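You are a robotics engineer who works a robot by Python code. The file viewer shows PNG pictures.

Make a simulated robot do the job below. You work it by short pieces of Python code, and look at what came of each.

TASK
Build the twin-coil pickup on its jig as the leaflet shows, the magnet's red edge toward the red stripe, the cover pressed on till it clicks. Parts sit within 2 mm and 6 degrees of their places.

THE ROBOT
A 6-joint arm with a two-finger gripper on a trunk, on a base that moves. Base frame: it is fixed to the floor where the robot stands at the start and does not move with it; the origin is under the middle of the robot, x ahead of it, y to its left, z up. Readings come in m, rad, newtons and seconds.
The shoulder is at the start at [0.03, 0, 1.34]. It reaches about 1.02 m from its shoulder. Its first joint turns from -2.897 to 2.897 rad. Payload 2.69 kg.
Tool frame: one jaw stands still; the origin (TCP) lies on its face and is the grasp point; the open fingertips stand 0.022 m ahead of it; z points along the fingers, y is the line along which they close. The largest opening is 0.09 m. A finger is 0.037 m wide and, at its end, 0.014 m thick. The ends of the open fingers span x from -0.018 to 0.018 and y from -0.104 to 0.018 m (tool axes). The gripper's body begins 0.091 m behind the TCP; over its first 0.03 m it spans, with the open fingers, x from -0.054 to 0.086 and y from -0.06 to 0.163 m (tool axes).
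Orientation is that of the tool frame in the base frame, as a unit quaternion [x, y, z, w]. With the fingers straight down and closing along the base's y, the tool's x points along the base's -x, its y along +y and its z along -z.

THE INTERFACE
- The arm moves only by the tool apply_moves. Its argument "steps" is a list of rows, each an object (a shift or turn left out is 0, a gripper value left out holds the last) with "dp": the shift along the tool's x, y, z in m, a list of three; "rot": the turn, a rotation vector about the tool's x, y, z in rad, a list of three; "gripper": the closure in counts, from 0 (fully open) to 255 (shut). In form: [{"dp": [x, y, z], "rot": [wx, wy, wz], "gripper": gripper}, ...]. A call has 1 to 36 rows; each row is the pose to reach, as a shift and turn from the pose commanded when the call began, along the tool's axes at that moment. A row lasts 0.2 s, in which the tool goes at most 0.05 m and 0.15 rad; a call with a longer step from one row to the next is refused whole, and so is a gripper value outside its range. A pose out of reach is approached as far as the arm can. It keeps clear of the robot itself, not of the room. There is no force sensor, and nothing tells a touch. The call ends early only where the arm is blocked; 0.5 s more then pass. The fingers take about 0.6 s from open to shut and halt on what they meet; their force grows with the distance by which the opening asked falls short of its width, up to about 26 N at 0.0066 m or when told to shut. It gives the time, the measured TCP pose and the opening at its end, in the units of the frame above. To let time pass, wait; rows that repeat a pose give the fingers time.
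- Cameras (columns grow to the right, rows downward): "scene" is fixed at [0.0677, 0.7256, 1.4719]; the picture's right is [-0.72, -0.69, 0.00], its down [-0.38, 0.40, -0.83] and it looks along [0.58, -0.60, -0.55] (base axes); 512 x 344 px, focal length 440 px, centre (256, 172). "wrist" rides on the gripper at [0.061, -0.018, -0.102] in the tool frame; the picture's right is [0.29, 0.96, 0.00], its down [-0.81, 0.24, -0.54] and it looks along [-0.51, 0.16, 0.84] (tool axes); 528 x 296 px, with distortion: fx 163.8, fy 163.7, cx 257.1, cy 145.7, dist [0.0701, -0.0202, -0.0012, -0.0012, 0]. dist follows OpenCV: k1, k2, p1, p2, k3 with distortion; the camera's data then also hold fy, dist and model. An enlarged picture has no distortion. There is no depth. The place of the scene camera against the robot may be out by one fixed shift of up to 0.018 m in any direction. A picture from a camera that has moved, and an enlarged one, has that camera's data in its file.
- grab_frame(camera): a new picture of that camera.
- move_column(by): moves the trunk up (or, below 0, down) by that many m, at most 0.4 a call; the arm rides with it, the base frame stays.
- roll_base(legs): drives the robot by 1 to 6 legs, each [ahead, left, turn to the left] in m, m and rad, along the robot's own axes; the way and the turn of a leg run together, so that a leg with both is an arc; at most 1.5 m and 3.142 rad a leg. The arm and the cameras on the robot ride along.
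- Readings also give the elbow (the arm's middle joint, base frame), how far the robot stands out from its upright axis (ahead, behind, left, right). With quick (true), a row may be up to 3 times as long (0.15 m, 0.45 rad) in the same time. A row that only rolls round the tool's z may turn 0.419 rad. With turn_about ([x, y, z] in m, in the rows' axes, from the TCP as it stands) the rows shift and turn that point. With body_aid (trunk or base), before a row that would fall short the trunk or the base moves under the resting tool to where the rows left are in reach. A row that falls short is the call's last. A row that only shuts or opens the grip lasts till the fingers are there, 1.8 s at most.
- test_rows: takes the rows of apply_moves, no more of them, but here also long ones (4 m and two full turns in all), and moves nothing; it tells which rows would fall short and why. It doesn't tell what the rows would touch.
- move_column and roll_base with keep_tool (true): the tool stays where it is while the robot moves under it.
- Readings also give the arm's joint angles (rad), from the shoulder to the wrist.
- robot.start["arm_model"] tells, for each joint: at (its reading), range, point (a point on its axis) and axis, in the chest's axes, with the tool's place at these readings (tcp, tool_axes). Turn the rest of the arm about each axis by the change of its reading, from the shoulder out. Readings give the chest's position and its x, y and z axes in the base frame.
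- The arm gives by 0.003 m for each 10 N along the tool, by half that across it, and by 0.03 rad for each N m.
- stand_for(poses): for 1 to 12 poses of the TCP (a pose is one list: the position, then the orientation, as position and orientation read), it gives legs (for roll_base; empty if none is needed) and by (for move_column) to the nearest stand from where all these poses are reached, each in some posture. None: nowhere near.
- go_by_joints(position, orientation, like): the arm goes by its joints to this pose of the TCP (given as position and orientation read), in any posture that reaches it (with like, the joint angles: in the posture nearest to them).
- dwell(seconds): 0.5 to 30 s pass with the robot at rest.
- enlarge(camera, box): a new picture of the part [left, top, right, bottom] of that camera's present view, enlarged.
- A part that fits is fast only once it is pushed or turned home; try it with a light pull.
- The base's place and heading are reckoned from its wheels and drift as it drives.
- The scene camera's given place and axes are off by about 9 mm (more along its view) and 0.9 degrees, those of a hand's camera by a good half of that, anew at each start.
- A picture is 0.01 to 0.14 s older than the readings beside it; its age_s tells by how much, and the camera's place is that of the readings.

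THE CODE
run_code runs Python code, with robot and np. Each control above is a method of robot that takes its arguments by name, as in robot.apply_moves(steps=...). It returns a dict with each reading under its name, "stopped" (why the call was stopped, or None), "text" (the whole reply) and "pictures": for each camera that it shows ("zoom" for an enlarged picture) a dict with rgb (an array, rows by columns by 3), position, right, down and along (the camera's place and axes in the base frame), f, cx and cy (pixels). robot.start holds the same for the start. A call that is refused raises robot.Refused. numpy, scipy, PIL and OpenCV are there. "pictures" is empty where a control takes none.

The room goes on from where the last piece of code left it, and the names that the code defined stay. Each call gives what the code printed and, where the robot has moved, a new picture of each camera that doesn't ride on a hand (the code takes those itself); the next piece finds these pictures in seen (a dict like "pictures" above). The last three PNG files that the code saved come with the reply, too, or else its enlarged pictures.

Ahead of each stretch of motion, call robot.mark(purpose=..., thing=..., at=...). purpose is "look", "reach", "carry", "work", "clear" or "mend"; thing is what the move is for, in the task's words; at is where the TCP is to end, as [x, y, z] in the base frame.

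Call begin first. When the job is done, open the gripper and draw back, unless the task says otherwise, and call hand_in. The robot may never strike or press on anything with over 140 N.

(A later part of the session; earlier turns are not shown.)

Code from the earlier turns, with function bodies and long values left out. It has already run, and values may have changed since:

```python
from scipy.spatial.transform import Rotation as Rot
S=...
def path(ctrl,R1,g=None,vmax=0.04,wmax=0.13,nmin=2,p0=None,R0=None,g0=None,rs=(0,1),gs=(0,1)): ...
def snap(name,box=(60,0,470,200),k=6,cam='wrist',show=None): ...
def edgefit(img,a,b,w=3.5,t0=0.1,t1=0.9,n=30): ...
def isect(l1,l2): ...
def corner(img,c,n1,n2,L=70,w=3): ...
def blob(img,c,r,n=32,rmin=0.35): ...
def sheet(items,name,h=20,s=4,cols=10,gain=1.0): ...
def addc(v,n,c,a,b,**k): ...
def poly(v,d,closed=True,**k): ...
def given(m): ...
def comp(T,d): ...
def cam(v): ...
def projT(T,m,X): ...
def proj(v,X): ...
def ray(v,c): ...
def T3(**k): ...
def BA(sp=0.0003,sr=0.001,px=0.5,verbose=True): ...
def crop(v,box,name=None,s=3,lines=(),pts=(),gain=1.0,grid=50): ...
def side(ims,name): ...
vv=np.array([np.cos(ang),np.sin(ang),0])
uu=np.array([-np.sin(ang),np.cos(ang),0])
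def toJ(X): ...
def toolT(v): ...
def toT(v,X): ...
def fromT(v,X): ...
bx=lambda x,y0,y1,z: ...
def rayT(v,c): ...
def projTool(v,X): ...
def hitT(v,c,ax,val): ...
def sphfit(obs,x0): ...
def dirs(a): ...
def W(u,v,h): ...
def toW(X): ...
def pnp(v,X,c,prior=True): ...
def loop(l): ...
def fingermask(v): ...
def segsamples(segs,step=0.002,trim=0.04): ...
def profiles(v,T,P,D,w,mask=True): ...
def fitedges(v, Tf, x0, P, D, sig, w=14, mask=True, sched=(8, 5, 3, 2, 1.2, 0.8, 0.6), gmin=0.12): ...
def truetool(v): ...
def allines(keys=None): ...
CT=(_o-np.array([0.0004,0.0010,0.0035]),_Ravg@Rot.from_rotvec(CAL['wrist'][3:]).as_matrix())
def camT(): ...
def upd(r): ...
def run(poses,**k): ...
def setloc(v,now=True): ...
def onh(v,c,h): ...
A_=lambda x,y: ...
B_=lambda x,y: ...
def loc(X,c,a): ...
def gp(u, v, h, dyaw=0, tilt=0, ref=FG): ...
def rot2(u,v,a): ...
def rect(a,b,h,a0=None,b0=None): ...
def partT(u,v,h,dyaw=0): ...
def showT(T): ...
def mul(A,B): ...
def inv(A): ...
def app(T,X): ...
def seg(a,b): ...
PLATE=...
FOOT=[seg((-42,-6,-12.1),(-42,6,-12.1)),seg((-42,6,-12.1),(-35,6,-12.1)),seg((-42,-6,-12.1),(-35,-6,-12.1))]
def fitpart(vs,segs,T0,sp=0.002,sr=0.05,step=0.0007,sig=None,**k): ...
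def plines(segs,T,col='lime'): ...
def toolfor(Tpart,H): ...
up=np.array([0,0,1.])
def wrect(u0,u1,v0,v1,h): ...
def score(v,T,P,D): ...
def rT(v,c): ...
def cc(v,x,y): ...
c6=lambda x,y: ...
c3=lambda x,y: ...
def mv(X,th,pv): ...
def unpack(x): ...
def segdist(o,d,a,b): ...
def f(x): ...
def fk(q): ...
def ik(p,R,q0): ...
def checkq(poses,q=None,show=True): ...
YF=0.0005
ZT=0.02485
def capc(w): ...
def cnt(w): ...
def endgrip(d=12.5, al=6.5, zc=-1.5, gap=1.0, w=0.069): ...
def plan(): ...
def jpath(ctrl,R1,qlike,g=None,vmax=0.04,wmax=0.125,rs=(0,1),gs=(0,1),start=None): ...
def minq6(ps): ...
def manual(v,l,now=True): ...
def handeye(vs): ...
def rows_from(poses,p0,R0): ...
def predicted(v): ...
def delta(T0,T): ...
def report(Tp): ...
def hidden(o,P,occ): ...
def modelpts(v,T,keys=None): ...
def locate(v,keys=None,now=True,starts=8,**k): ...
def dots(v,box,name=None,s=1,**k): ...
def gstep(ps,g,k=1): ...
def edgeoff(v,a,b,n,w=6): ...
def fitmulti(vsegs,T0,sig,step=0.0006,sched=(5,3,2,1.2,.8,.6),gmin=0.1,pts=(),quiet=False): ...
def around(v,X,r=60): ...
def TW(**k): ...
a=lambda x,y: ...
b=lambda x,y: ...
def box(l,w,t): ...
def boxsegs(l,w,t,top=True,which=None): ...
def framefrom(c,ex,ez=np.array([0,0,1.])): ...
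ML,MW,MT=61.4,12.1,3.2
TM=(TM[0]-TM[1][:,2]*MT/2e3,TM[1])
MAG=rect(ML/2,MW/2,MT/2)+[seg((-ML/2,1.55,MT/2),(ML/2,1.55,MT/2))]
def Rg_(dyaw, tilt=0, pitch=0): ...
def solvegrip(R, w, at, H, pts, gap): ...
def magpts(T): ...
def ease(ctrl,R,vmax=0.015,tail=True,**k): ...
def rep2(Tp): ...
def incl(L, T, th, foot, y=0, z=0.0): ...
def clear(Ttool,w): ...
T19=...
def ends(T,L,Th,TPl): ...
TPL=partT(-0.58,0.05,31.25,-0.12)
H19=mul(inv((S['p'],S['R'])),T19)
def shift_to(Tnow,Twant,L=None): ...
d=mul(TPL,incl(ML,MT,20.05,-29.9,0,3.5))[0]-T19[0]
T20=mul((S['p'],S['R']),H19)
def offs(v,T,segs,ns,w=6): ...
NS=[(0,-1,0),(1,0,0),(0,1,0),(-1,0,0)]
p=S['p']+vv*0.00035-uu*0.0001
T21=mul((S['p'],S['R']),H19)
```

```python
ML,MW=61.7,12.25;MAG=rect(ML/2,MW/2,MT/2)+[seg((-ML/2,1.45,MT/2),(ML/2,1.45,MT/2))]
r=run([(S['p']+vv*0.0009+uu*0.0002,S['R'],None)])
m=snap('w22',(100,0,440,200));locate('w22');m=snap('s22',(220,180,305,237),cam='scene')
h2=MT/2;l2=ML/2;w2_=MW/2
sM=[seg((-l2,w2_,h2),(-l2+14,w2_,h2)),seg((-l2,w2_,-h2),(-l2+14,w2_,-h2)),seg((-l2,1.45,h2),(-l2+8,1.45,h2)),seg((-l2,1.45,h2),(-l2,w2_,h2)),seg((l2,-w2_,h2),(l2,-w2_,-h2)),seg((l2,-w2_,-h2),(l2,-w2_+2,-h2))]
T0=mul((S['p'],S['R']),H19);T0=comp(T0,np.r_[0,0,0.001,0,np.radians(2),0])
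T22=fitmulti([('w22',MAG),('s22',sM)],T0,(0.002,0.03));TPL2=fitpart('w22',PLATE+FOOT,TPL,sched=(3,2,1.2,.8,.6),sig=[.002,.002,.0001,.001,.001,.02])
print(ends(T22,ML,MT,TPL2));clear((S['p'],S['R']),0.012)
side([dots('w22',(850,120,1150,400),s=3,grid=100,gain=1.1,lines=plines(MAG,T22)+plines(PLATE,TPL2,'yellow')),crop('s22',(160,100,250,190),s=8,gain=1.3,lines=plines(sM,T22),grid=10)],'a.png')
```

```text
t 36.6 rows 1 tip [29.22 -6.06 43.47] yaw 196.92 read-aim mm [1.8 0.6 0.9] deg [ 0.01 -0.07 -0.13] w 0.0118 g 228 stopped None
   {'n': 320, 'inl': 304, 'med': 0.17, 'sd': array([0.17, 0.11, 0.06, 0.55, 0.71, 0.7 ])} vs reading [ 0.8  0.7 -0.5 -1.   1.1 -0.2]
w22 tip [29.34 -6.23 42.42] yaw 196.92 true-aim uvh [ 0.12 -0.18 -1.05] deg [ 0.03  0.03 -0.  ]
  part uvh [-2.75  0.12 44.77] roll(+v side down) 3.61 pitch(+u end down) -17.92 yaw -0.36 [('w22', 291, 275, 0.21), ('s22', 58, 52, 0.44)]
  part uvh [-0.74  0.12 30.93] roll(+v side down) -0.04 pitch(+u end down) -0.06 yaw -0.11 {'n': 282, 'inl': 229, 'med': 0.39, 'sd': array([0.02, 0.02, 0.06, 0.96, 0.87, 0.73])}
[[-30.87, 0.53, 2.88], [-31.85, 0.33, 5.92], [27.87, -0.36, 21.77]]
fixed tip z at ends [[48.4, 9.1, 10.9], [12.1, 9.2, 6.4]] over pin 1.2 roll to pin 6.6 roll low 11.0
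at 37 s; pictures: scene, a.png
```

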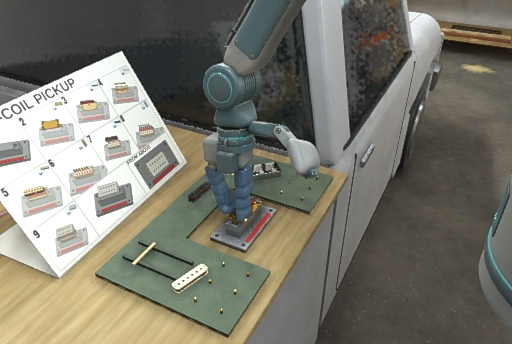

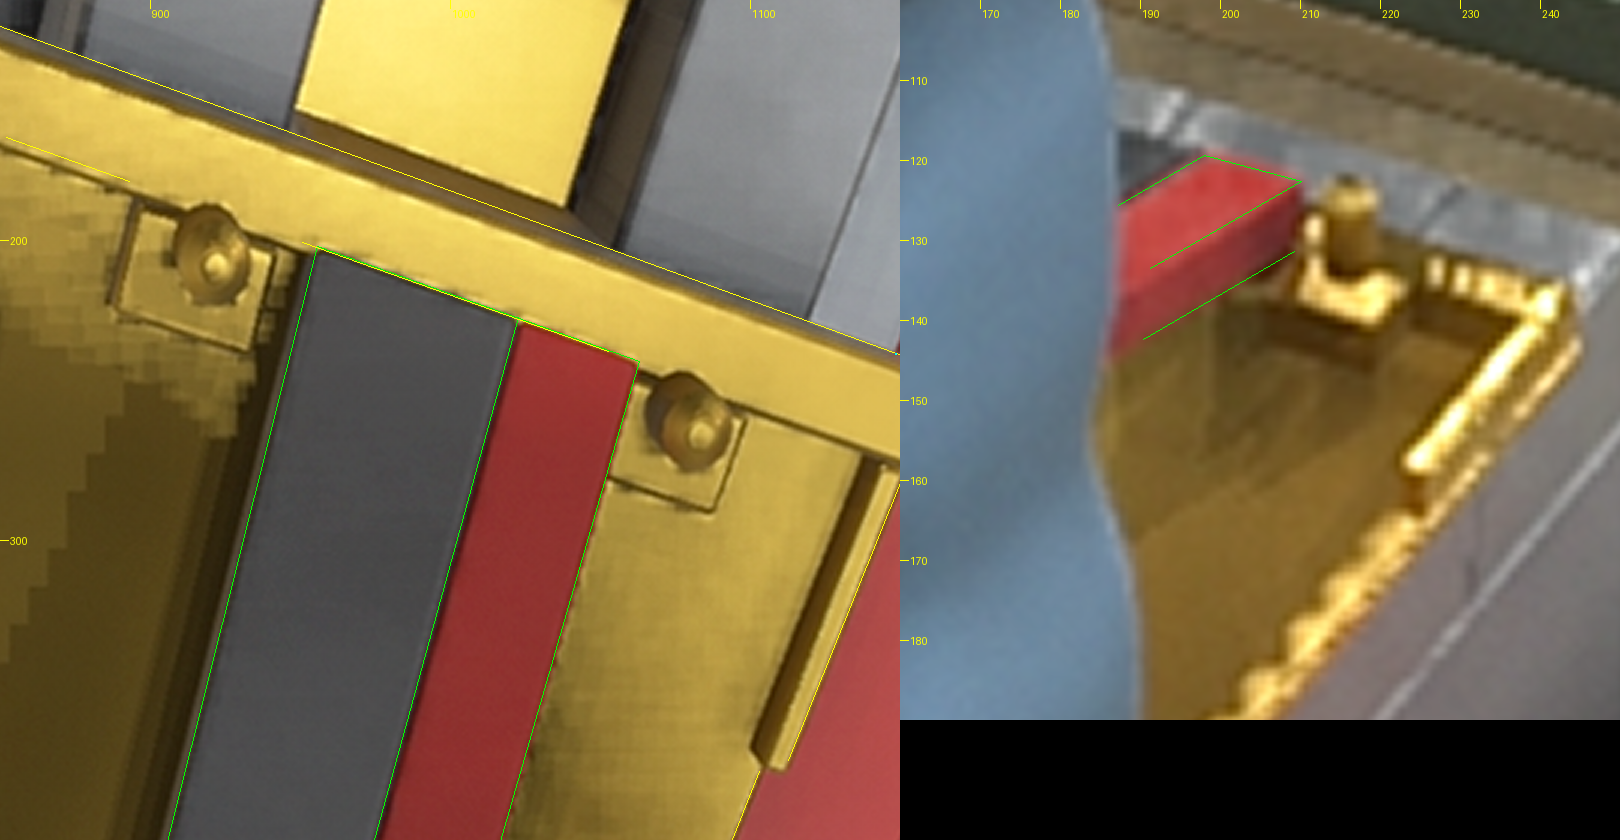

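```python
def magfit(w,s,T0):
    return fitmulti([(w,MAG),(s,sM)],T0,(0.002,0.03))
PL2=[seg((-31.5,-17,3),(-31.5,-12.5,3)),seg((-31.5,12.5,3),(-31.5,17,3)),seg((-28,-11.5,3),(-28,-7,3)),seg((-28,11.5,3),(-28,7,3))]+PLATE[6:]+FOOT
H22=mul(inv((S['p'],S['R'])),T22)
r=run([(S['p']+up*0.0013+uu*0.0003,S['R'],None)])
m=snap('w23',(100,0,440,200));locate('w23');m=snap('s23',(220,180,305,237),cam='scene')
T23=magfit('w23','s23',mul((S['p'],S['R']),H22));TPL2=fitpart('w23',PL2,partT(-0.3,0.05,31.2,-0.1),sched=(2,1.2,.8,.6),sig=[.002,.002,.00002,.001,.001,.02])
print(ends(T23,ML,MT,TPL2));clear((S['p'],S['R']),0.012)
side([dots('w23',(850,120,1150,400),s=3,grid=100,gain=1.1,lines=plines(MAG,T23)+plines(PL2,TPL2,'yellow')),crop('s23',(160,100,250,190),s=8,gain=1.3,lines=plines(sM,T23),grid=10)],'a.png')
```

```text
t 37.1 rows 1 tip [29.64 -6.23 43.72] yaw 196.92 read-aim mm [1.  0.5 2.3] deg [-0.01 -0.1  -0.13] w 0.0118 g 228 stopped None
   {'n': 328, 'inl': 296, 'med': 0.19, 'sd': array([0.17, 0.1 , 0.06, 0.54, 0.71, 0.71])} vs reading [-0.9 -1.   2.4 -0.2  0.2  0.7]
w23 tip [29.3  -5.29 42.82] yaw 196.90 true-aim uvh [-0.34  0.95 -0.9 ] deg [-0.04  0.05 -0.02]
  part uvh [-2.8   0.97 45.17] roll(+v side down) 4.39 pitch(+u end down) -18.06 yaw -0.35 [('w23', 289, 276, 0.2), ('s23', 59, 51, 0.35)]
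  part uvh [-0.26  0.19 31.18] roll(+v side down) -0.05 pitch(+u end down) -0.06 yaw 0.11 {'n': 199, 'inl': 159, 'med': 0.44, 'sd': array([0.02, 0.02, 0.02, 0.97, 0.92, 0.98])}
[[-31.37, -0.06, 2.95], [-32.36, -0.29, 5.99], [27.31, -1.3, 21.98]]
fixed tip z at ends [[48.4, 8.1, 11.3], [12.0, 8.3, 6.8]] over pin 1.8 roll to pin 7.3 roll low 11.4
at 37 s; pictures: scene, a.png
```

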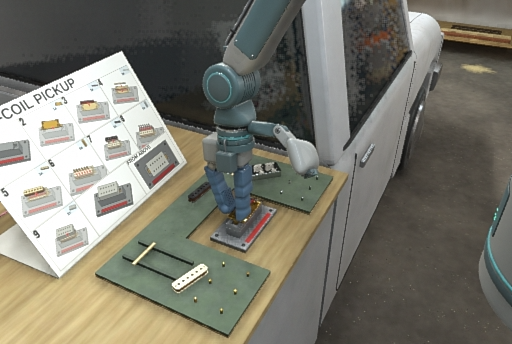

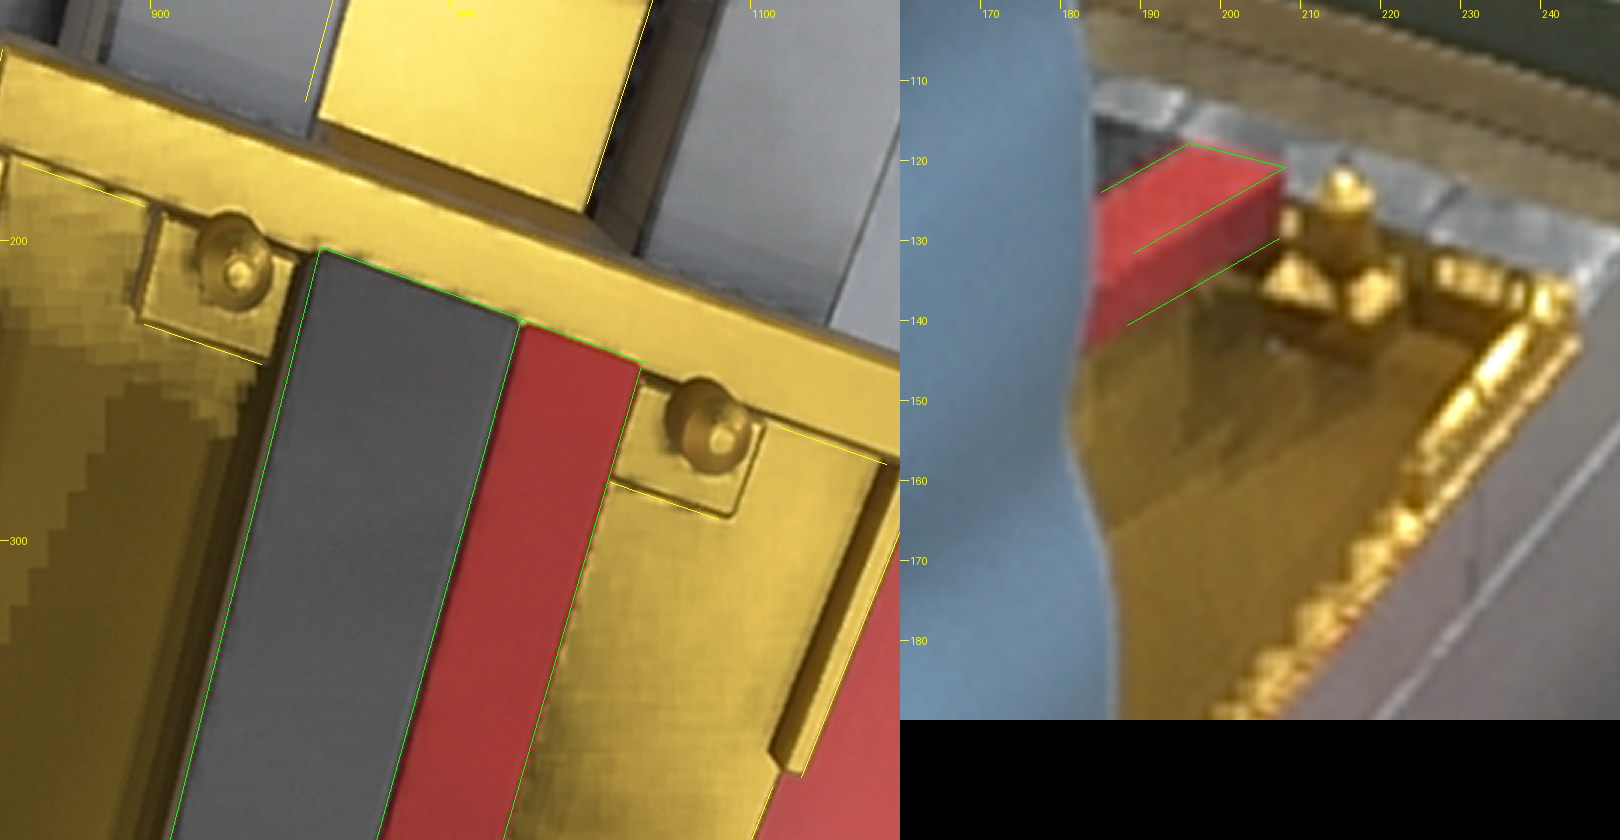

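```python
TPL=partT(-0.28,0.12,31.2,0.0)
H23=mul(inv((S['p'],S['R'])),T23)
def rolled(T,deg): return T[0],T[1]@Rot.from_rotvec([np.radians(deg),0,0]).as_matrix()
a=toolfor(mul(TPL,rolled(incl(ML,MT,18.2,-30.4,0,3.3),1.5)),H23);b=toolfor(mul(TPL,rolled(incl(ML,MT,20.6,-30.35,0,0.4),1.0)),H23)
r=run([(a[0],a[1],None),(b[0],b[1],None)])
m=snap('w24',(100,0,440,200));locate('w24');m=snap('s24',(220,180,305,237),cam='scene')
T24=magfit('w24','s24',mul((S['p'],S['R']),H23));TPL2=fitpart('w24',PL2,TPL,sched=(2,1.2,.8,.6),sig=[.002,.002,.00002,.001,.001,.02])
print(ends(T24,ML,MT,TPL2));clear((S['p'],S['R']),0.012)
side([dots('w24',(850,120,1150,400),s=3,grid=100,gain=1.1,lines=plines(MAG,T24)+plines(PL2,TPL2,'yellow')),crop('s24',(160,100,250,190),s=8,gain=1.3,lines=plines(sM,T24),grid=10)],'a.png')
```

```text
t 38.1 rows 2 tip [29.87 -5.97 42.66] yaw 197.00 read-aim mm [-0.7  1.5  1.8] deg [ 0.04 -0.13  0.05] w 0.0118 g 228 stopped None
   {'n': 373, 'inl': 373, 'med': 0.18, 'sd': array([0.12, 0.07, 0.05, 0.37, 0.54, 0.52])} vs reading [ 0.3  0.6  0.7  0.1 -0.4  1.5]
w24 tip [29.72 -5.46 43.16] yaw 197.09 true-aim uvh [-0.15  0.52  0.5 ] deg [-0.02  0.11  0.09]
  part uvh [-2.65  0.72 44.97] roll(+v side down) 0.94 pitch(+u end down) -19.44 yaw 0.25 [('w24', 294, 273, 0.2), ('s24', 35, 35, 0.41)]
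  part uvh [-0.37  0.2  31.19] roll(+v side down) -0.00 pitch(+u end down) -0.02 yaw -0.17 {'n': 202, 'inl': 154, 'med': 0.37, 'sd': array([0.02, 0.02, 0.02, 0.96, 0.93, 0.79])}
[[-30.84, -0.63, 2.01], [-31.9, -0.69, 5.02], [27.35, -0.37, 22.53]]
fixed tip z at ends [[48.5, 8.3, 12.4], [12.4, 8.2, 6.2]] over pin 2.0 roll to pin 8.5 roll low 12.4
at 38 s; pictures: scene, a.png
```

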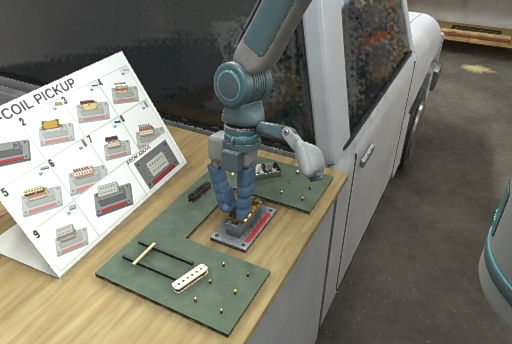

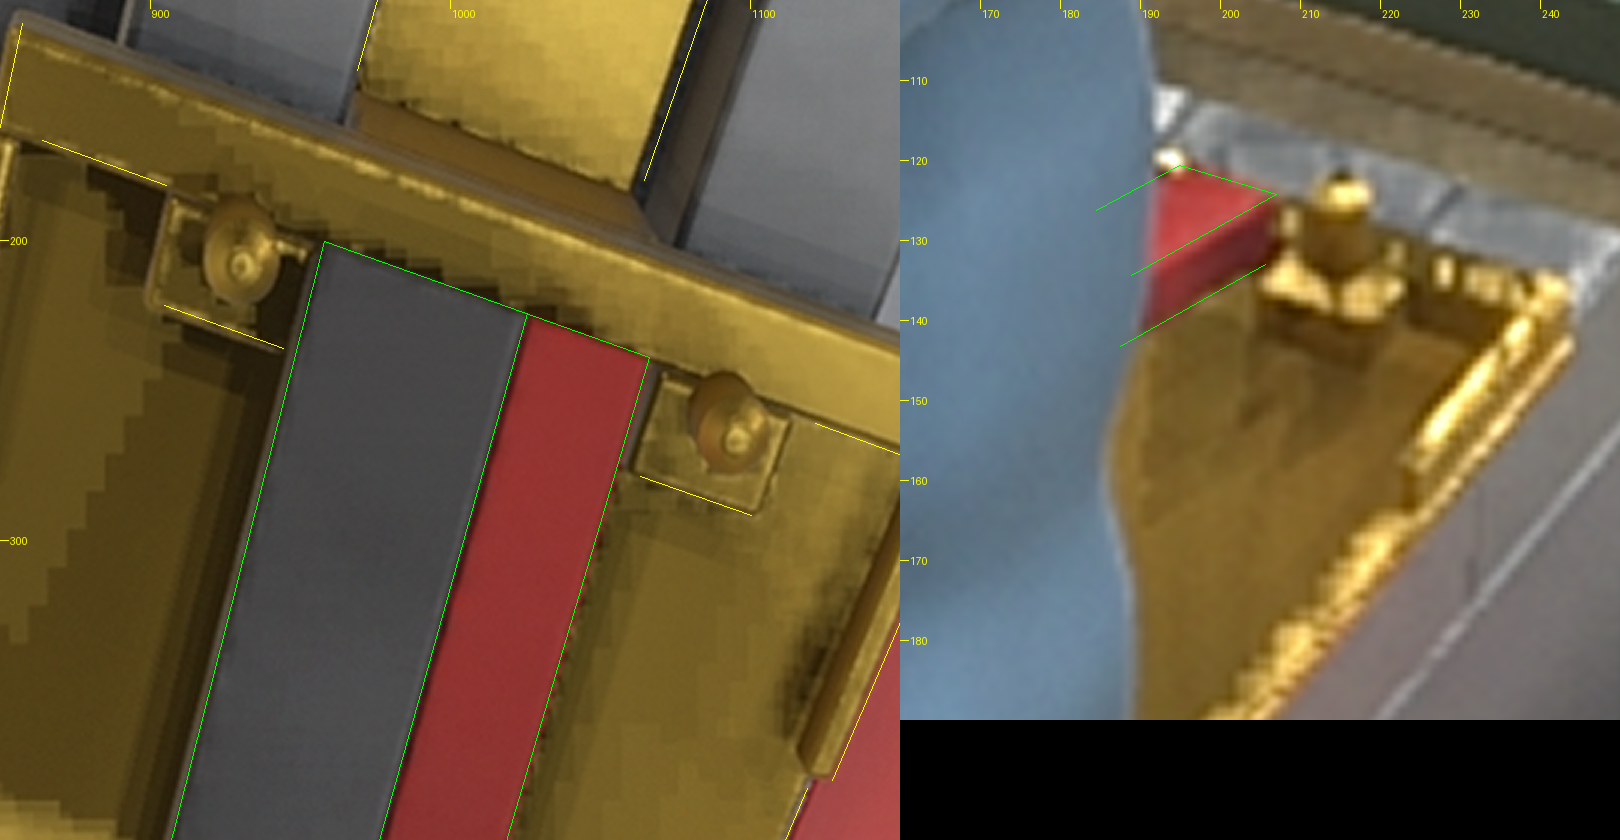

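```python
def look_mag(n):
    global TPL2
    w,s_='w%d'%n,'s%d'%n;H=mul(inv(mul(cam(S['lastw']),inv(CT))),S['lastT'])
    snap(w,(100,0,440,200));locate(w);snap(s_,(220,180,305,237),cam='scene')
    T=magfit(w,s_,mul((S['p'],S['R']),H));TPL2=fitpart(w,PL2,TPL2,sched=(2,1.2,.8,.6),sig=[.002,.002,.00002,.001,.001,.02])
    print(ends(T,ML,MT,TPL2));clear((S['p'],S['R']),0.012);S['lastw'],S['lastT']=w,T
    side([dots(w,(850,120,1150,400),s=2.4,grid=100,gain=1.3,lines=plines(MAG,T)+plines(PL2,TPL2,'yellow')),crop(s_,(160,100,250,190),s=6,gain=1.3,lines=plines(sM,T),grid=10)],'a.png')
S['lastw'],S['lastT']='w24',T24
r=run([(S['p']-vv*0.00055+uu*0.0004,S['R'],None),(S['p']-vv*0.00055+uu*0.0004-up*0.0006,S['R'],None)])
look_mag(25)
```

```text
t 38.7 rows 2 tip [30.12 -6.01 42.56] yaw 197.09 read-aim mm [ 0.3 -0.1  1.3] deg [-0.01 -0.04 -0.1 ] w 0.0118 g 228 stopped None
   {'n': 371, 'inl': 371, 'med': 0.16, 'sd': array([0.12, 0.08, 0.06, 0.36, 0.53, 0.52])} vs reading [-1.1  1.1  0.9 -0.7  1.4 -0.7]
w25 tip [30.04 -6.2  42.58] yaw 197.06 true-aim uvh [-0.08 -0.19  0.02] deg [ 0.    0.01 -0.03]
  part uvh [-2.34 -0.03 44.36] roll(+v side down) 0.66 pitch(+u end down) -19.42 yaw 0.18 [('w25', 295, 277, 0.19), ('s25', 34, 31, 0.55)]
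  part uvh [-0.34  0.18 31.19] roll(+v side down) -0.02 pitch(+u end down) 0.01 yaw 0.24 {'n': 202, 'inl': 157, 'med': 0.37, 'sd': array([0.02, 0.02, 0.02, 0.97, 0.89, 0.81])}
[[-30.57, 0.32, 1.4], [-31.63, 0.28, 4.42], [27.62, 0.14, 21.92]]
fixed tip z at ends [[48.8, 9.0, 11.8], [12.7, 8.9, 5.6]] over pin 1.3 roll to pin 7.7 roll low 11.8
at 39 s; pictures: scene, a.png
```

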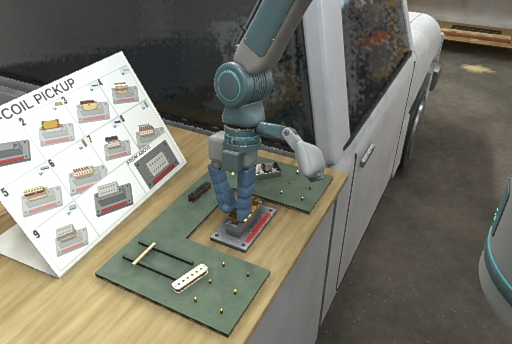

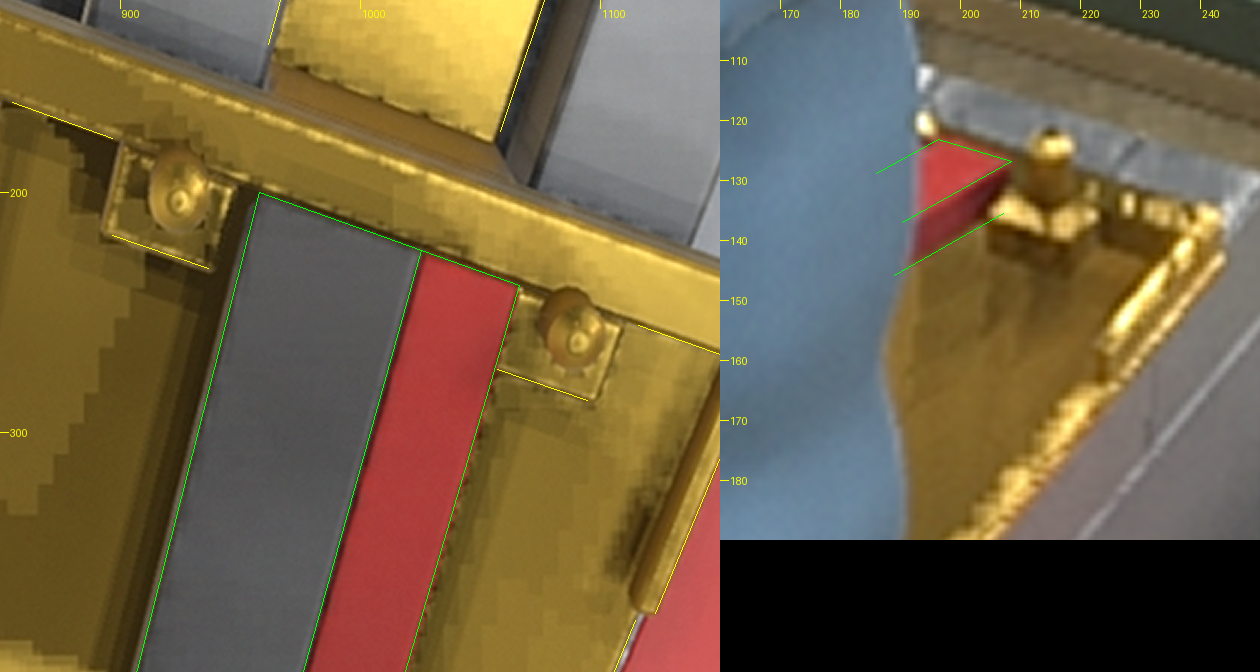

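```python
robot.mark(purpose='clear',thing='magnet',at=[float(x) for x in S['p']+up*0.015])
p=S['p'].copy();R=S['R'].copy();g=cnt(0.022)
r=run([(p,R,g),(p+up*0.005,R,g),(p+up*0.014+uu*0.003,R,g),(p+up*0.015+uu*0.003,R,g)]);HELD=[]
snap('w26',(100,0,440,200));locate('w26');snap('s26',(205,185,290,242),cam='scene')
side([crop('w26',(700,50,1300,800),s=1.2,gain=1.3),crop('s26',(100,40,400,300),s=3,gain=1.3)],'a.png')
```

```text
t 40.4 rows 4 tip [33.04 -6.2  57.58] yaw 197.06 read-aim mm [-0.8  0.6  3.2] deg [-0.02 -0.04 -0.08] w 0.023 g 192 stopped None
   {'n': 570, 'inl': 561, 'med': 0.12, 'sd': array([0.08, 0.07, 0.06, 0.25, 0.37, 0.33])} vs reading [-0.2  1.5  0.9 -0.8  1.6 -0.5]
w26 tip [33.14 -7.09 57.73] yaw 197.03 true-aim uvh [ 0.1  -0.89  0.14] deg [ 0.06 -0.07 -0.03]
at 40 s; pictures: scene, a.png
```

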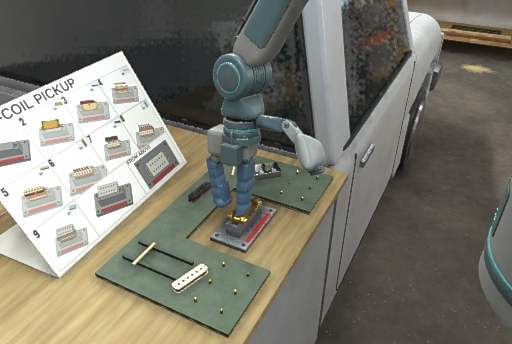

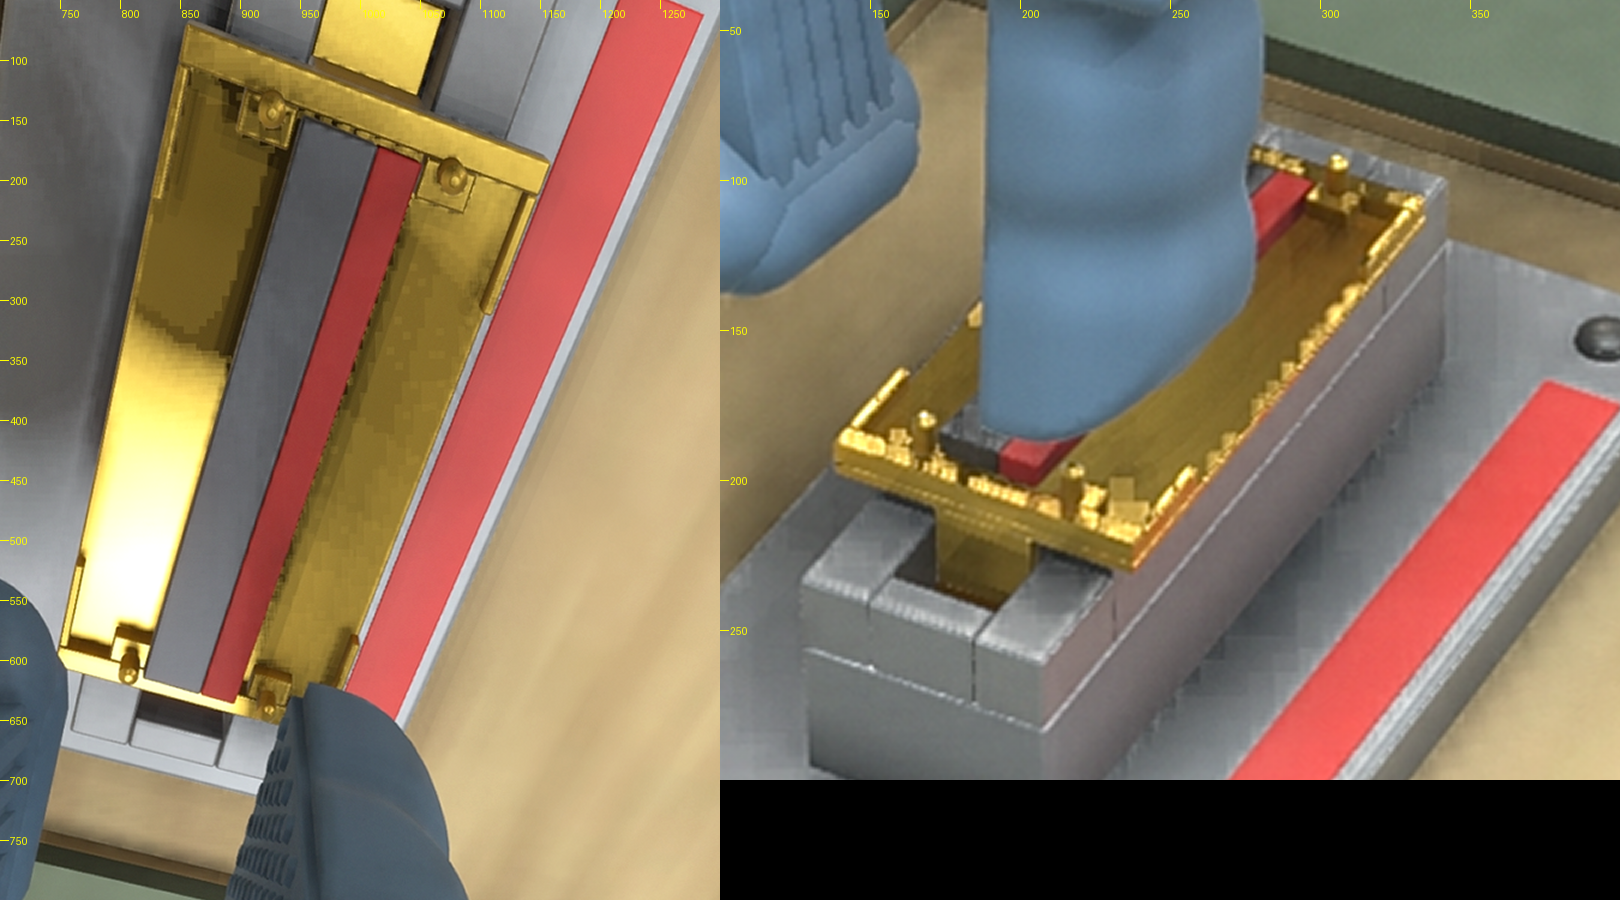

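```python
sM2=[seg((-l2,w2_,h2),(-l2+9,w2_,h2)),seg((-l2,1.45,h2),(-l2+8,1.45,h2)),seg((-l2,1.45,h2),(-l2,w2_,h2)),seg((l2,-w2_,h2),(l2,-w2_,-h2)),seg((l2,-w2_,-h2),(l2,w2_,-h2)),seg((l2,-w2_,h2),(l2,w2_,h2)),seg((l2,w2_,-h2),(l2-6,w2_,-h2))]
T26=fitmulti([('w26',MAG),('s26',sM2)],mul(TPL,incl(ML,MT,2.8,-30.4,-0.6,0)),(0.002,0.03));TPL2=fitpart('w26',PL2+PLATE[:1],TPL,sched=(2,1.2,.8,.6),sig=[.002,.002,.00002,.001,.001,.02])
print(ends(T26,ML,MT,TPL2));print(np.round(app(mul(inv(TPL2),T26),box(ML,MW,MT))*1e3,2))
side([crop('w26',(770,540,970,680),s=4,gain=0.9,lines=plines(MAG,T26)),crop('w26',(880,80,1080,240),s=3.5,gain=1.3,lines=plines(MAG,T26))],'a.png')
```

```text
part uvh [-0.09  0.54 34.45] roll(+v side down) -0.17 pitch(+u end down) -3.02 yaw -0.98 [('w26', 346, 259, 0.55), ('s26', 75, 48, 0.57)]
  part uvh [-0.34  0.18 31.2 ] roll(+v side down) 0.04 pitch(+u end down) 0.01 yaw 0.07 {'n': 271, 'inl': 184, 'med': 0.57, 'sd': array([0.02, 0.02, 0.02, 0.96, 0.87, 0.68])}
[[-30.46, 0.2, 0.01], [-30.63, 0.22, 3.21], [31.14, -0.93, 3.28]]
[[ 31.09   5.21   6.46]
 [ 31.26   5.2    3.26]
 [ 30.86  -7.04   6.49]
 [ 31.03  -7.05   3.3 ]
 [-30.52   6.34   3.19]
 [-30.35   6.33  -0.01]
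 [-30.74  -5.91   3.23]
 [-30.57  -5.92   0.03]]
at 40 s; pictures: a.png
```

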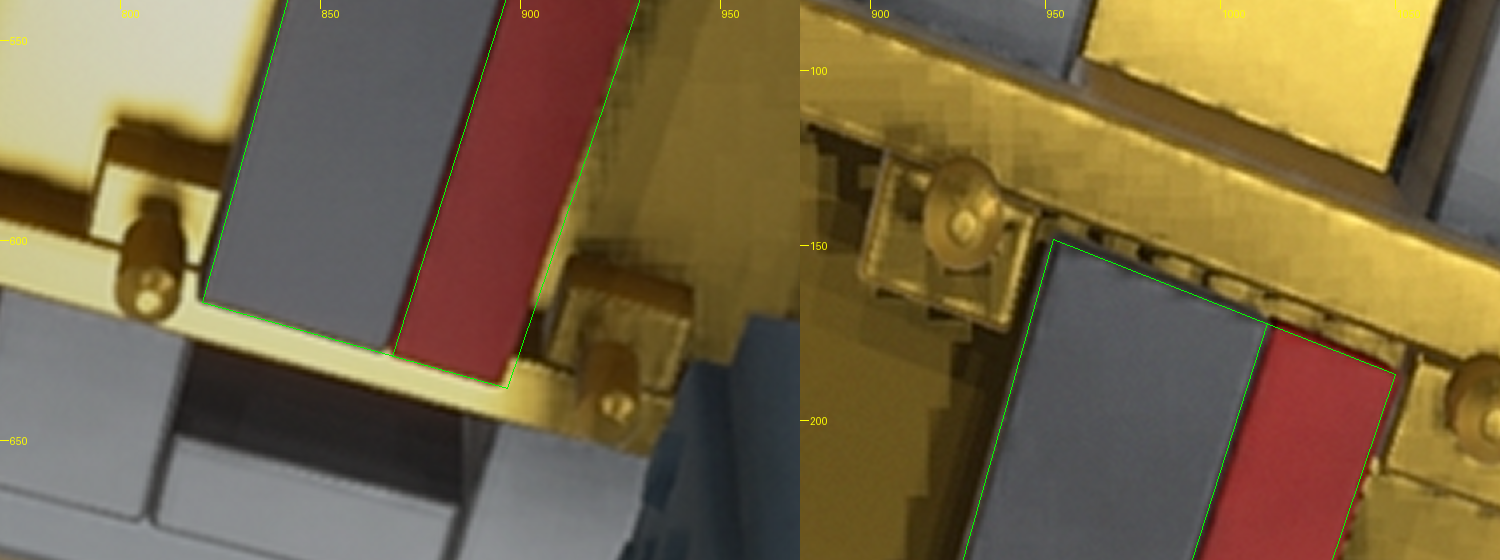

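```python
TPL=partT(-0.34,0.18,31.2,0.0)
R=Rg_(0,4,0);Rp=Rg_(0,4,3);print(toW(app((W(0,0,0),Rp),[0.018,0,0])))
sg=1 if toW(app((W(0,0,0),Rp),[0.018,0,0]))[2]<0 else -1
R=Rg_(0,4,3*sg);ref=np.array([0,0.003,ZT])
tgt=app(TPL,np.array([7.5,-3,4.1])*1e-3)-R@ref
robot.mark(purpose='mend',thing='magnet',at=[float(x) for x in tgt])
r=run(ease([tgt+up*0.012,tgt],R,vmax=0.015))
snap('w27',(100,0,440,200));locate('w27');snap('s27',(205,185,290,242),cam='scene')
print('tip in plate',app(mul(inv(TPL),(S['p'],S['R'])),ref)*1e3)
T27=fitpart('w27',MAG,T26,sp=0.001,sr=0.02);print(ends(T27,ML,MT,TPL))
side([crop('w27',(600,250,1200,1000),s=1.2,gain=1.3,lines=plines(MAG,T27)),crop('s27',(100,40,400,300),s=3,gain=1.3,lines=plines(MAG,T26))],'a.png')
```

```text
[-17.9753   0.0657   0.9398]
t 41.8 rows 5 tip [ 7.01  6.37 37.93] yaw 196.47 read-aim mm [1.8 0.  4.7] deg [-0.02 -0.1   0.24] w 0.023 g 192 stopped None
   {'n': 421, 'inl': 394, 'med': 0.14, 'sd': array([0.12, 0.11, 0.04, 0.51, 0.55, 0.38])} vs reading [-0.5  0.5  0.   0.3  0.1  1.8]
w27 tip [ 7.39  7.1  39.15] yaw 196.70 true-aim uvh [0.38 0.73 1.22] deg [-0.03 -0.1   0.24]
tip in plate [ 7.8626 -3.7268  5.3146]
  part uvh [-0.4   1.   34.28] roll(+v side down) -1.01 pitch(+u end down) -2.87 yaw -1.63 {'n': 184, 'inl': 142, 'med': 0.42, 'sd': array([ 0.12,  0.12,  0.39, 14.63,  9.37,  2.45])}
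[[-30.78, 0.02, -0.07], [-30.94, 0.08, 3.13], [30.82, -1.71, 3.04]]
at 42 s; pictures: scene, a.png
```

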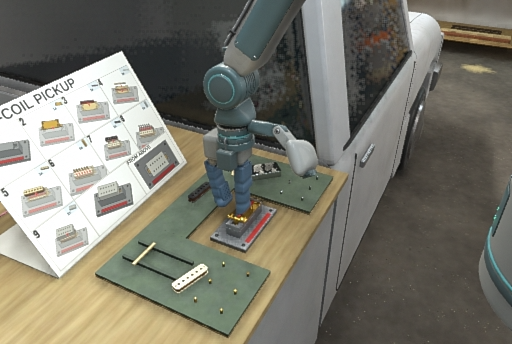

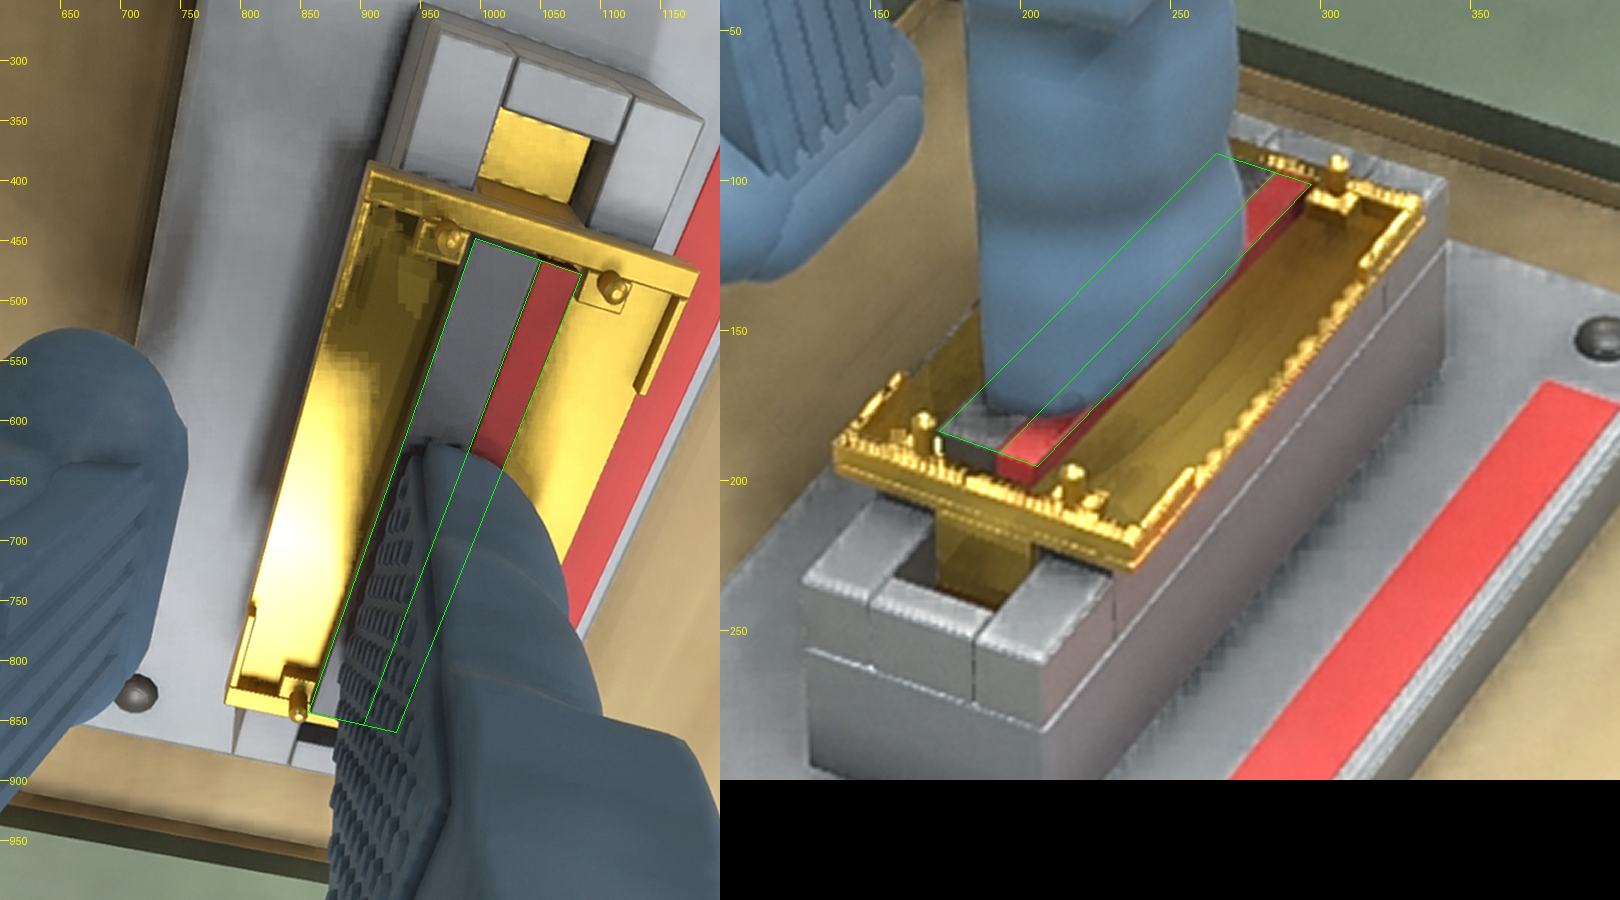

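```python
ZT=0.0250
p=S['p'].copy();R=S['R'].copy()
r=run([(p-vv*0.0013,R,None),(p-vv*0.0028,R,None),(p-vv*0.003+up*0.001,R,None),(p-vv*0.003+up*0.008,R,None)])
S['p']=S['p']-up*0.0012
snap('w28',(100,0,440,200));locate('w28');snap('s28',(205,185,290,242),cam='scene')
T28=fitpart('w28',MAG,mul(TPL,(np.array([0,0,0.0016]),np.eye(3))),sp=0.001,sr=0.02);print(ends(T28,ML,MT,TPL))
side([crop('w28',(600,250,1200,1000),s=1.2,gain=1.3,lines=plines(MAG,T28)),crop('s28',(100,40,400,300),s=3,gain=1.3,lines=plines(MAG,T28))],'a.png')
```

```text
t 42.9 rows 4 tip [ 7.39  4.1  47.15] yaw 196.70 read-aim mm [ 0.7 -0.8  0.7] deg [ 0.07 -0.04 -0.  ] w 0.023 g 192 stopped None
   {'n': 413, 'inl': 386, 'med': 0.16, 'sd': array([0.13, 0.11, 0.04, 0.5 , 0.55, 0.39])} vs reading [-0.4 -0.4  1.5 -0.1 -0.3  0.2]
w28 tip [ 7.43  3.61 45.36] yaw 196.70 true-aim uvh [ 0.04 -0.49 -0.59] deg [-0.06  0.02 -0.  ]
  part uvh [-1.13  0.28 36.03] roll(+v side down) 1.65 pitch(+u end down) 2.69 yaw 0.08 {'n': 242, 'inl': 210, 'med': 0.36, 'sd': array([ 0.14,  0.09,  0.36, 14.69,  6.58,  1.7 ])}
[[-31.68, -0.12, 4.68], [-31.53, -0.22, 7.88], [29.95, 0.01, 1.79]]
at 43 s; pictures: scene, a.png
```

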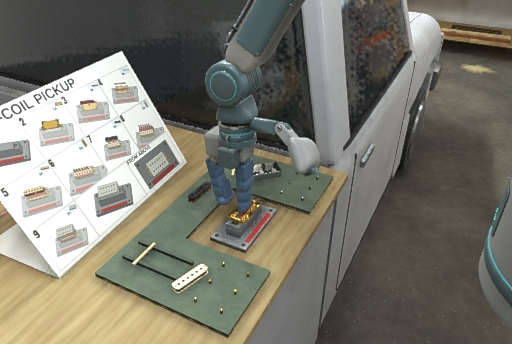

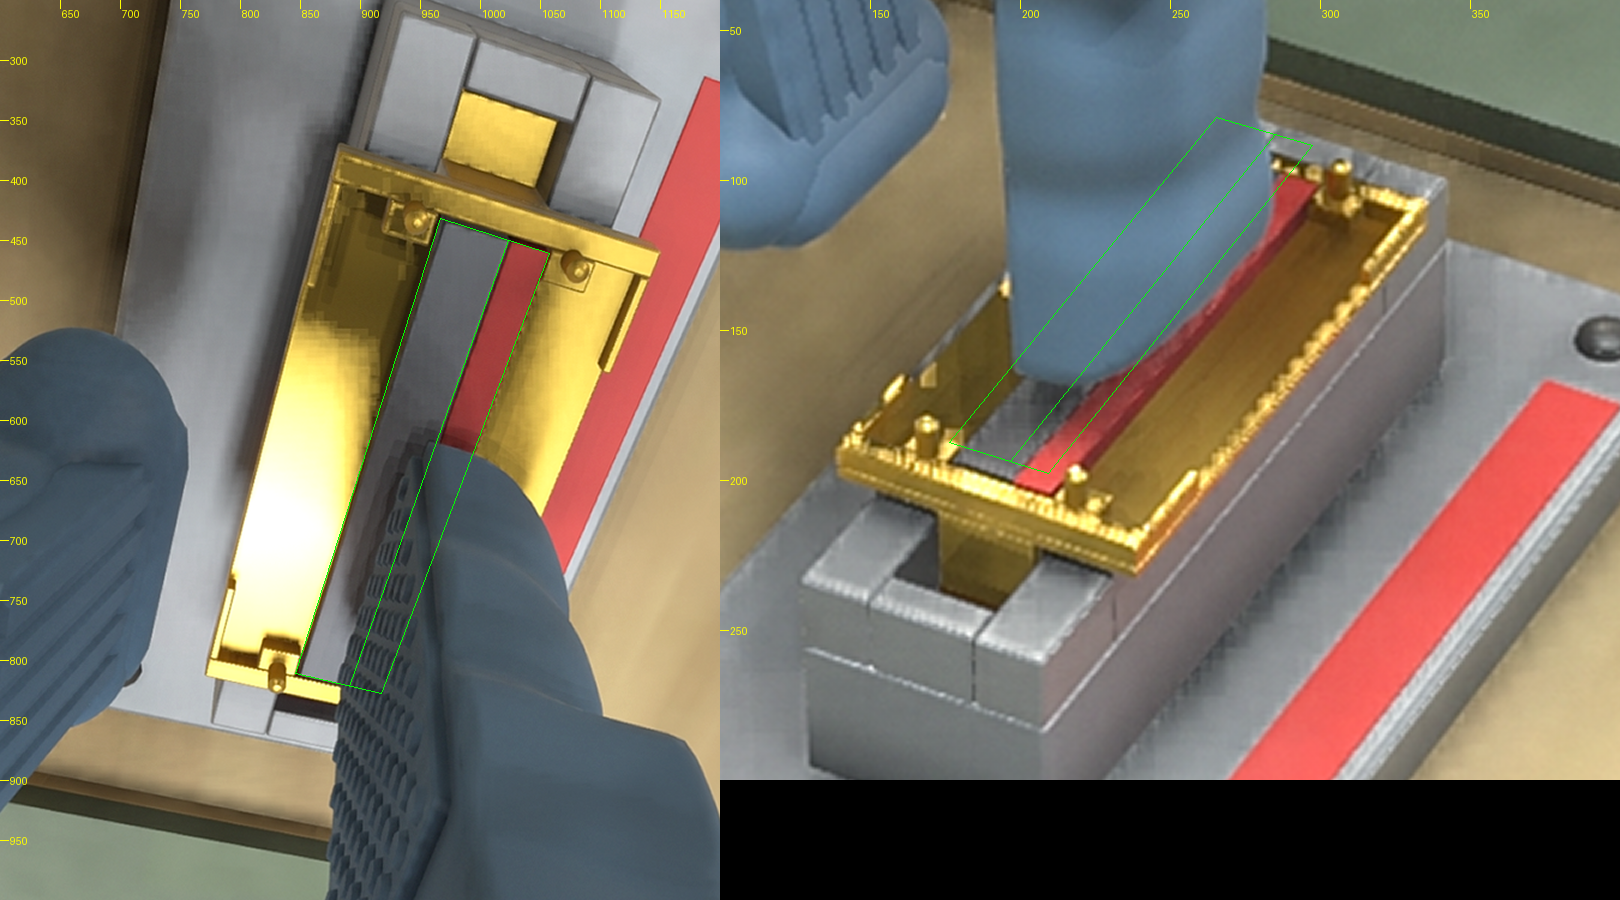

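```python
for c,h in[((898,127),3.2),((909.5,127),3.2),((880.5,210),3.2),((891.5,210),3.2)]: print(onh('s0',c,h))
print('w0',onh('w0',(437,459),3.2),'w1',onh('w1',(360,780),3.2))
for c in[(975,158),(1148,131),(1179,184),(1002,209)]: print('cover',onh('s0',c,17))
print('cover bottom',onh('s0',(1004,244),0),onh('s0',(1178,216),0))
for c in[(900,3),(1569,197)]: print('table edge',onh('s0',c,-9))
print('table corner',onh('w0',(198,50),-9))
side([crop('s0',(860,110,930,230),s=7,grid=10),crop('w1',(0,0,700,900),s=0.9,grid=100,gain=1.5)],'a.png')
```

```text
[-190.7013  132.9807    3.2   ]
[-192.9104  128.7882    3.2   ]
[-134.3244  108.623     3.2   ]
[-136.337   104.8001    3.2   ]
w0 [-135.1314  106.2533    3.2   ] w1 [-135.1967  105.5655    3.2   ]
cover [-166.002    83.4365   17.    ]
cover [-215.9778   31.471    17.    ]
cover [-186.6036    4.2549   17.    ]
cover [-139.0757   57.0972   17.    ]
cover bottom [-140.2667   56.8826    0.    ] [-189.3181    5.276     0.    ]
table edge [-299.6683  194.6417   -9.    ]
table edge [-287.7876 -123.7877   -9.    ]
table corner [-291.5029 -131.1567   -9.    ]
at 43 s; pictures: a.png
```

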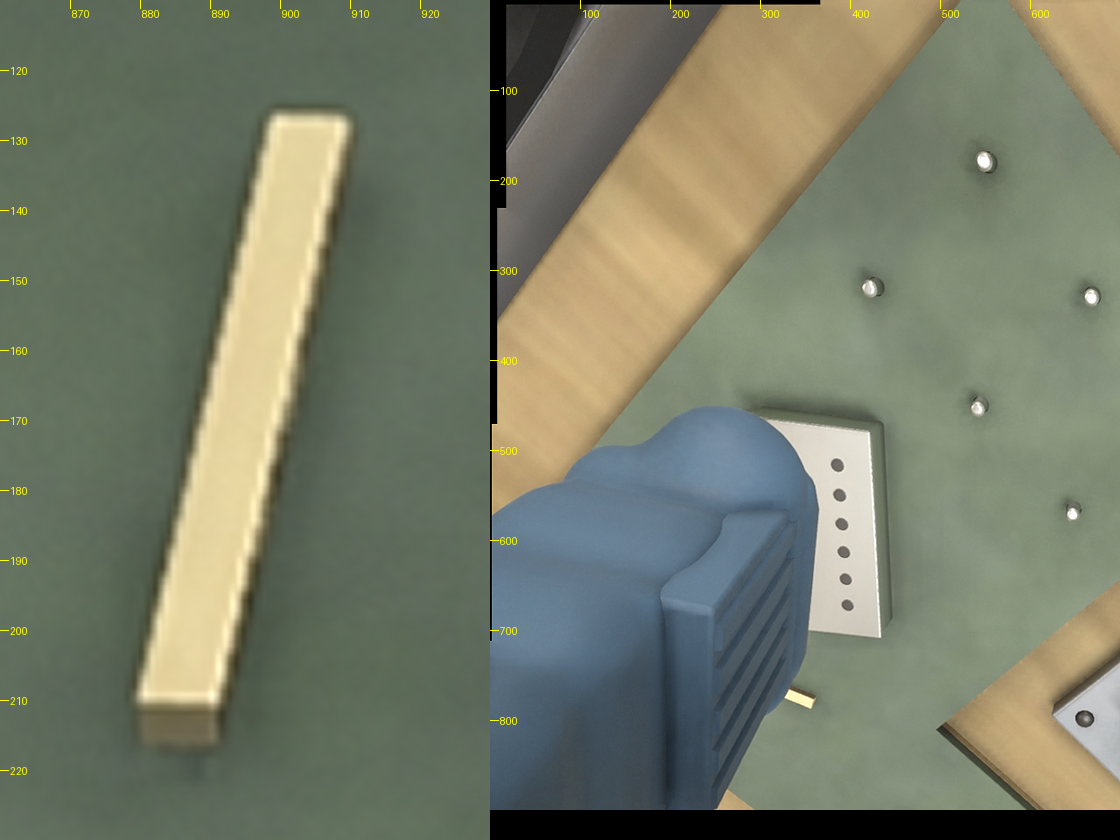

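```python
SL,SW,ST=61.8,4.7,3.2;SP=rect(SL/2,SW/2,ST/2)
TS=partT(-163.55,118.7,1.6,23.4)
def spgrip(T,side_=1,al=5.0,yaw=7.0,xf=14.7,gap=0.8,tiph=0.2):
    # end grip; side_=+1: spacer on the tool's +x side. tiph: fixed tip above the spacer's underside
    R=np.array([[0,1,0],[1,0,0],[0,0,-1.]]).T
    R=Rot.from_rotvec([0,0,np.radians(yaw*side_)]).as_matrix()@R@Rot.from_rotvec([-np.radians(al),0,0]).as_matrix()
    e=np.array([SL/2,0,ST/2])*1e-3;c=np.array([[SL/2,s*SW/2,ST/2] for s in(1,-1)])*1e-3
    A=np.array([R[:,0],R[:,1],[0,0,1]]);b=[e@R[:,0]-side_*xf*1e-3,(c@R[:,1]).max()-YF+gap*1e-3,(-ST/2+tiph)*1e-3-(R@np.array([0,YF,ZT]))[2]]
    G=(np.linalg.solve(A,b),R);return mul(T,G),G
TG,G=spgrip(TS)
print(np.round(app(inv(G),box(SL,SW,ST))*1e3,1)[[0,2,4,6]],app(G,capc(0.0595))*1e3)
if abs(app(inv(G),[-SL/2e3,0,0])[0])>0.012: print('flip')
```

```text
[[ 17.   -0.3  21.9]
 [ 12.4  -0.9  21.9]
 [ 24.6 -61.4  16.6]
 [ 19.9 -62.   16.5]] [-35.0097 -22.9031   7.7424]
flip
at 43 s; pictures: none, as the robot has not moved
```

```python
TG,G=spgrip(TS,1,yaw=-7.0)
print(np.round(app(inv(G),box(SL,SW,ST))*1e3,1)[[0,2,4,6]],app(G,capc(0.0595))*1e3)
pre=TG[0]+up*0.016
ps=gstep(path([S['p']+up*0.05,pre+up*0.05,pre],TG[1],vmax=0.04,wmax=0.135,rs=(0.08,0.92)),cnt(0.070),4)
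ps.insert(-1,(pre+up*0.0012,TG[1],None))
t=robot.test_rows(steps=rows_from(ps,S['p'],S['R']))['text'];print(len(ps),t)
robot.mark(purpose='reach',thing='spacer',at=[float(x) for x in TG[0]])
r=run(ps);print(r['joint angles'])
snap('w29',(40,0,440,215));locate('w29');snap('s29',(200,130,285,187),cam='scene')
T29=fitmulti([('w29',SP),('s0',SP)],TS,[.002,.002,.0001,.001,.001,.03]);print(offs('w29',T29,SP,NS))
dots('w29',(300,0,1900,1100),'a.png',s=0.9,grid=100,gain=1.2,lines=plines(SP,T29))
```

```text
[[ 17.   -0.9  21.9]
 [ 12.4  -0.3  21.9]
 [  9.5 -62.   16.5]
 [  4.8 -61.4  16.6]] [-38.5927  -6.2778   7.7424]
20 every row is in reach
t 47.1 rows 20 tip [-130.47  120.36   19.15] yaw 122.87 read-aim mm [-0.1  1.1  2.3] deg [0.11 0.1  0.16] w 0.0702 g 56 stopped None
[-0.185, 1.33, 0.0, 1.002, 0.112, 0.841, -0.466]
   {'n': 517, 'inl': 506, 'med': 0.24, 'sd': array([0.06, 0.07, 0.03, 0.38, 0.27, 0.15])} vs reading [ 0.3 -0.8 -0.   4.   2.5  1.3]
w29 tip [-131.2   120.3    20.06] yaw 122.91 true-aim uvh [-0.73 -0.07  0.92] deg [0.34 0.15 0.06]
  part uvh [-163.75  119.03    1.67] roll(+v side down) 0.01 pitch(+u end down) 0.01 yaw 22.75 [('w29', 220, 220, 0.22), ('s0', 220, 219, 0.42)]
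[0.0, 0.0, -0.07, 0.0]
at 47 s; pictures: scene, a.png
```

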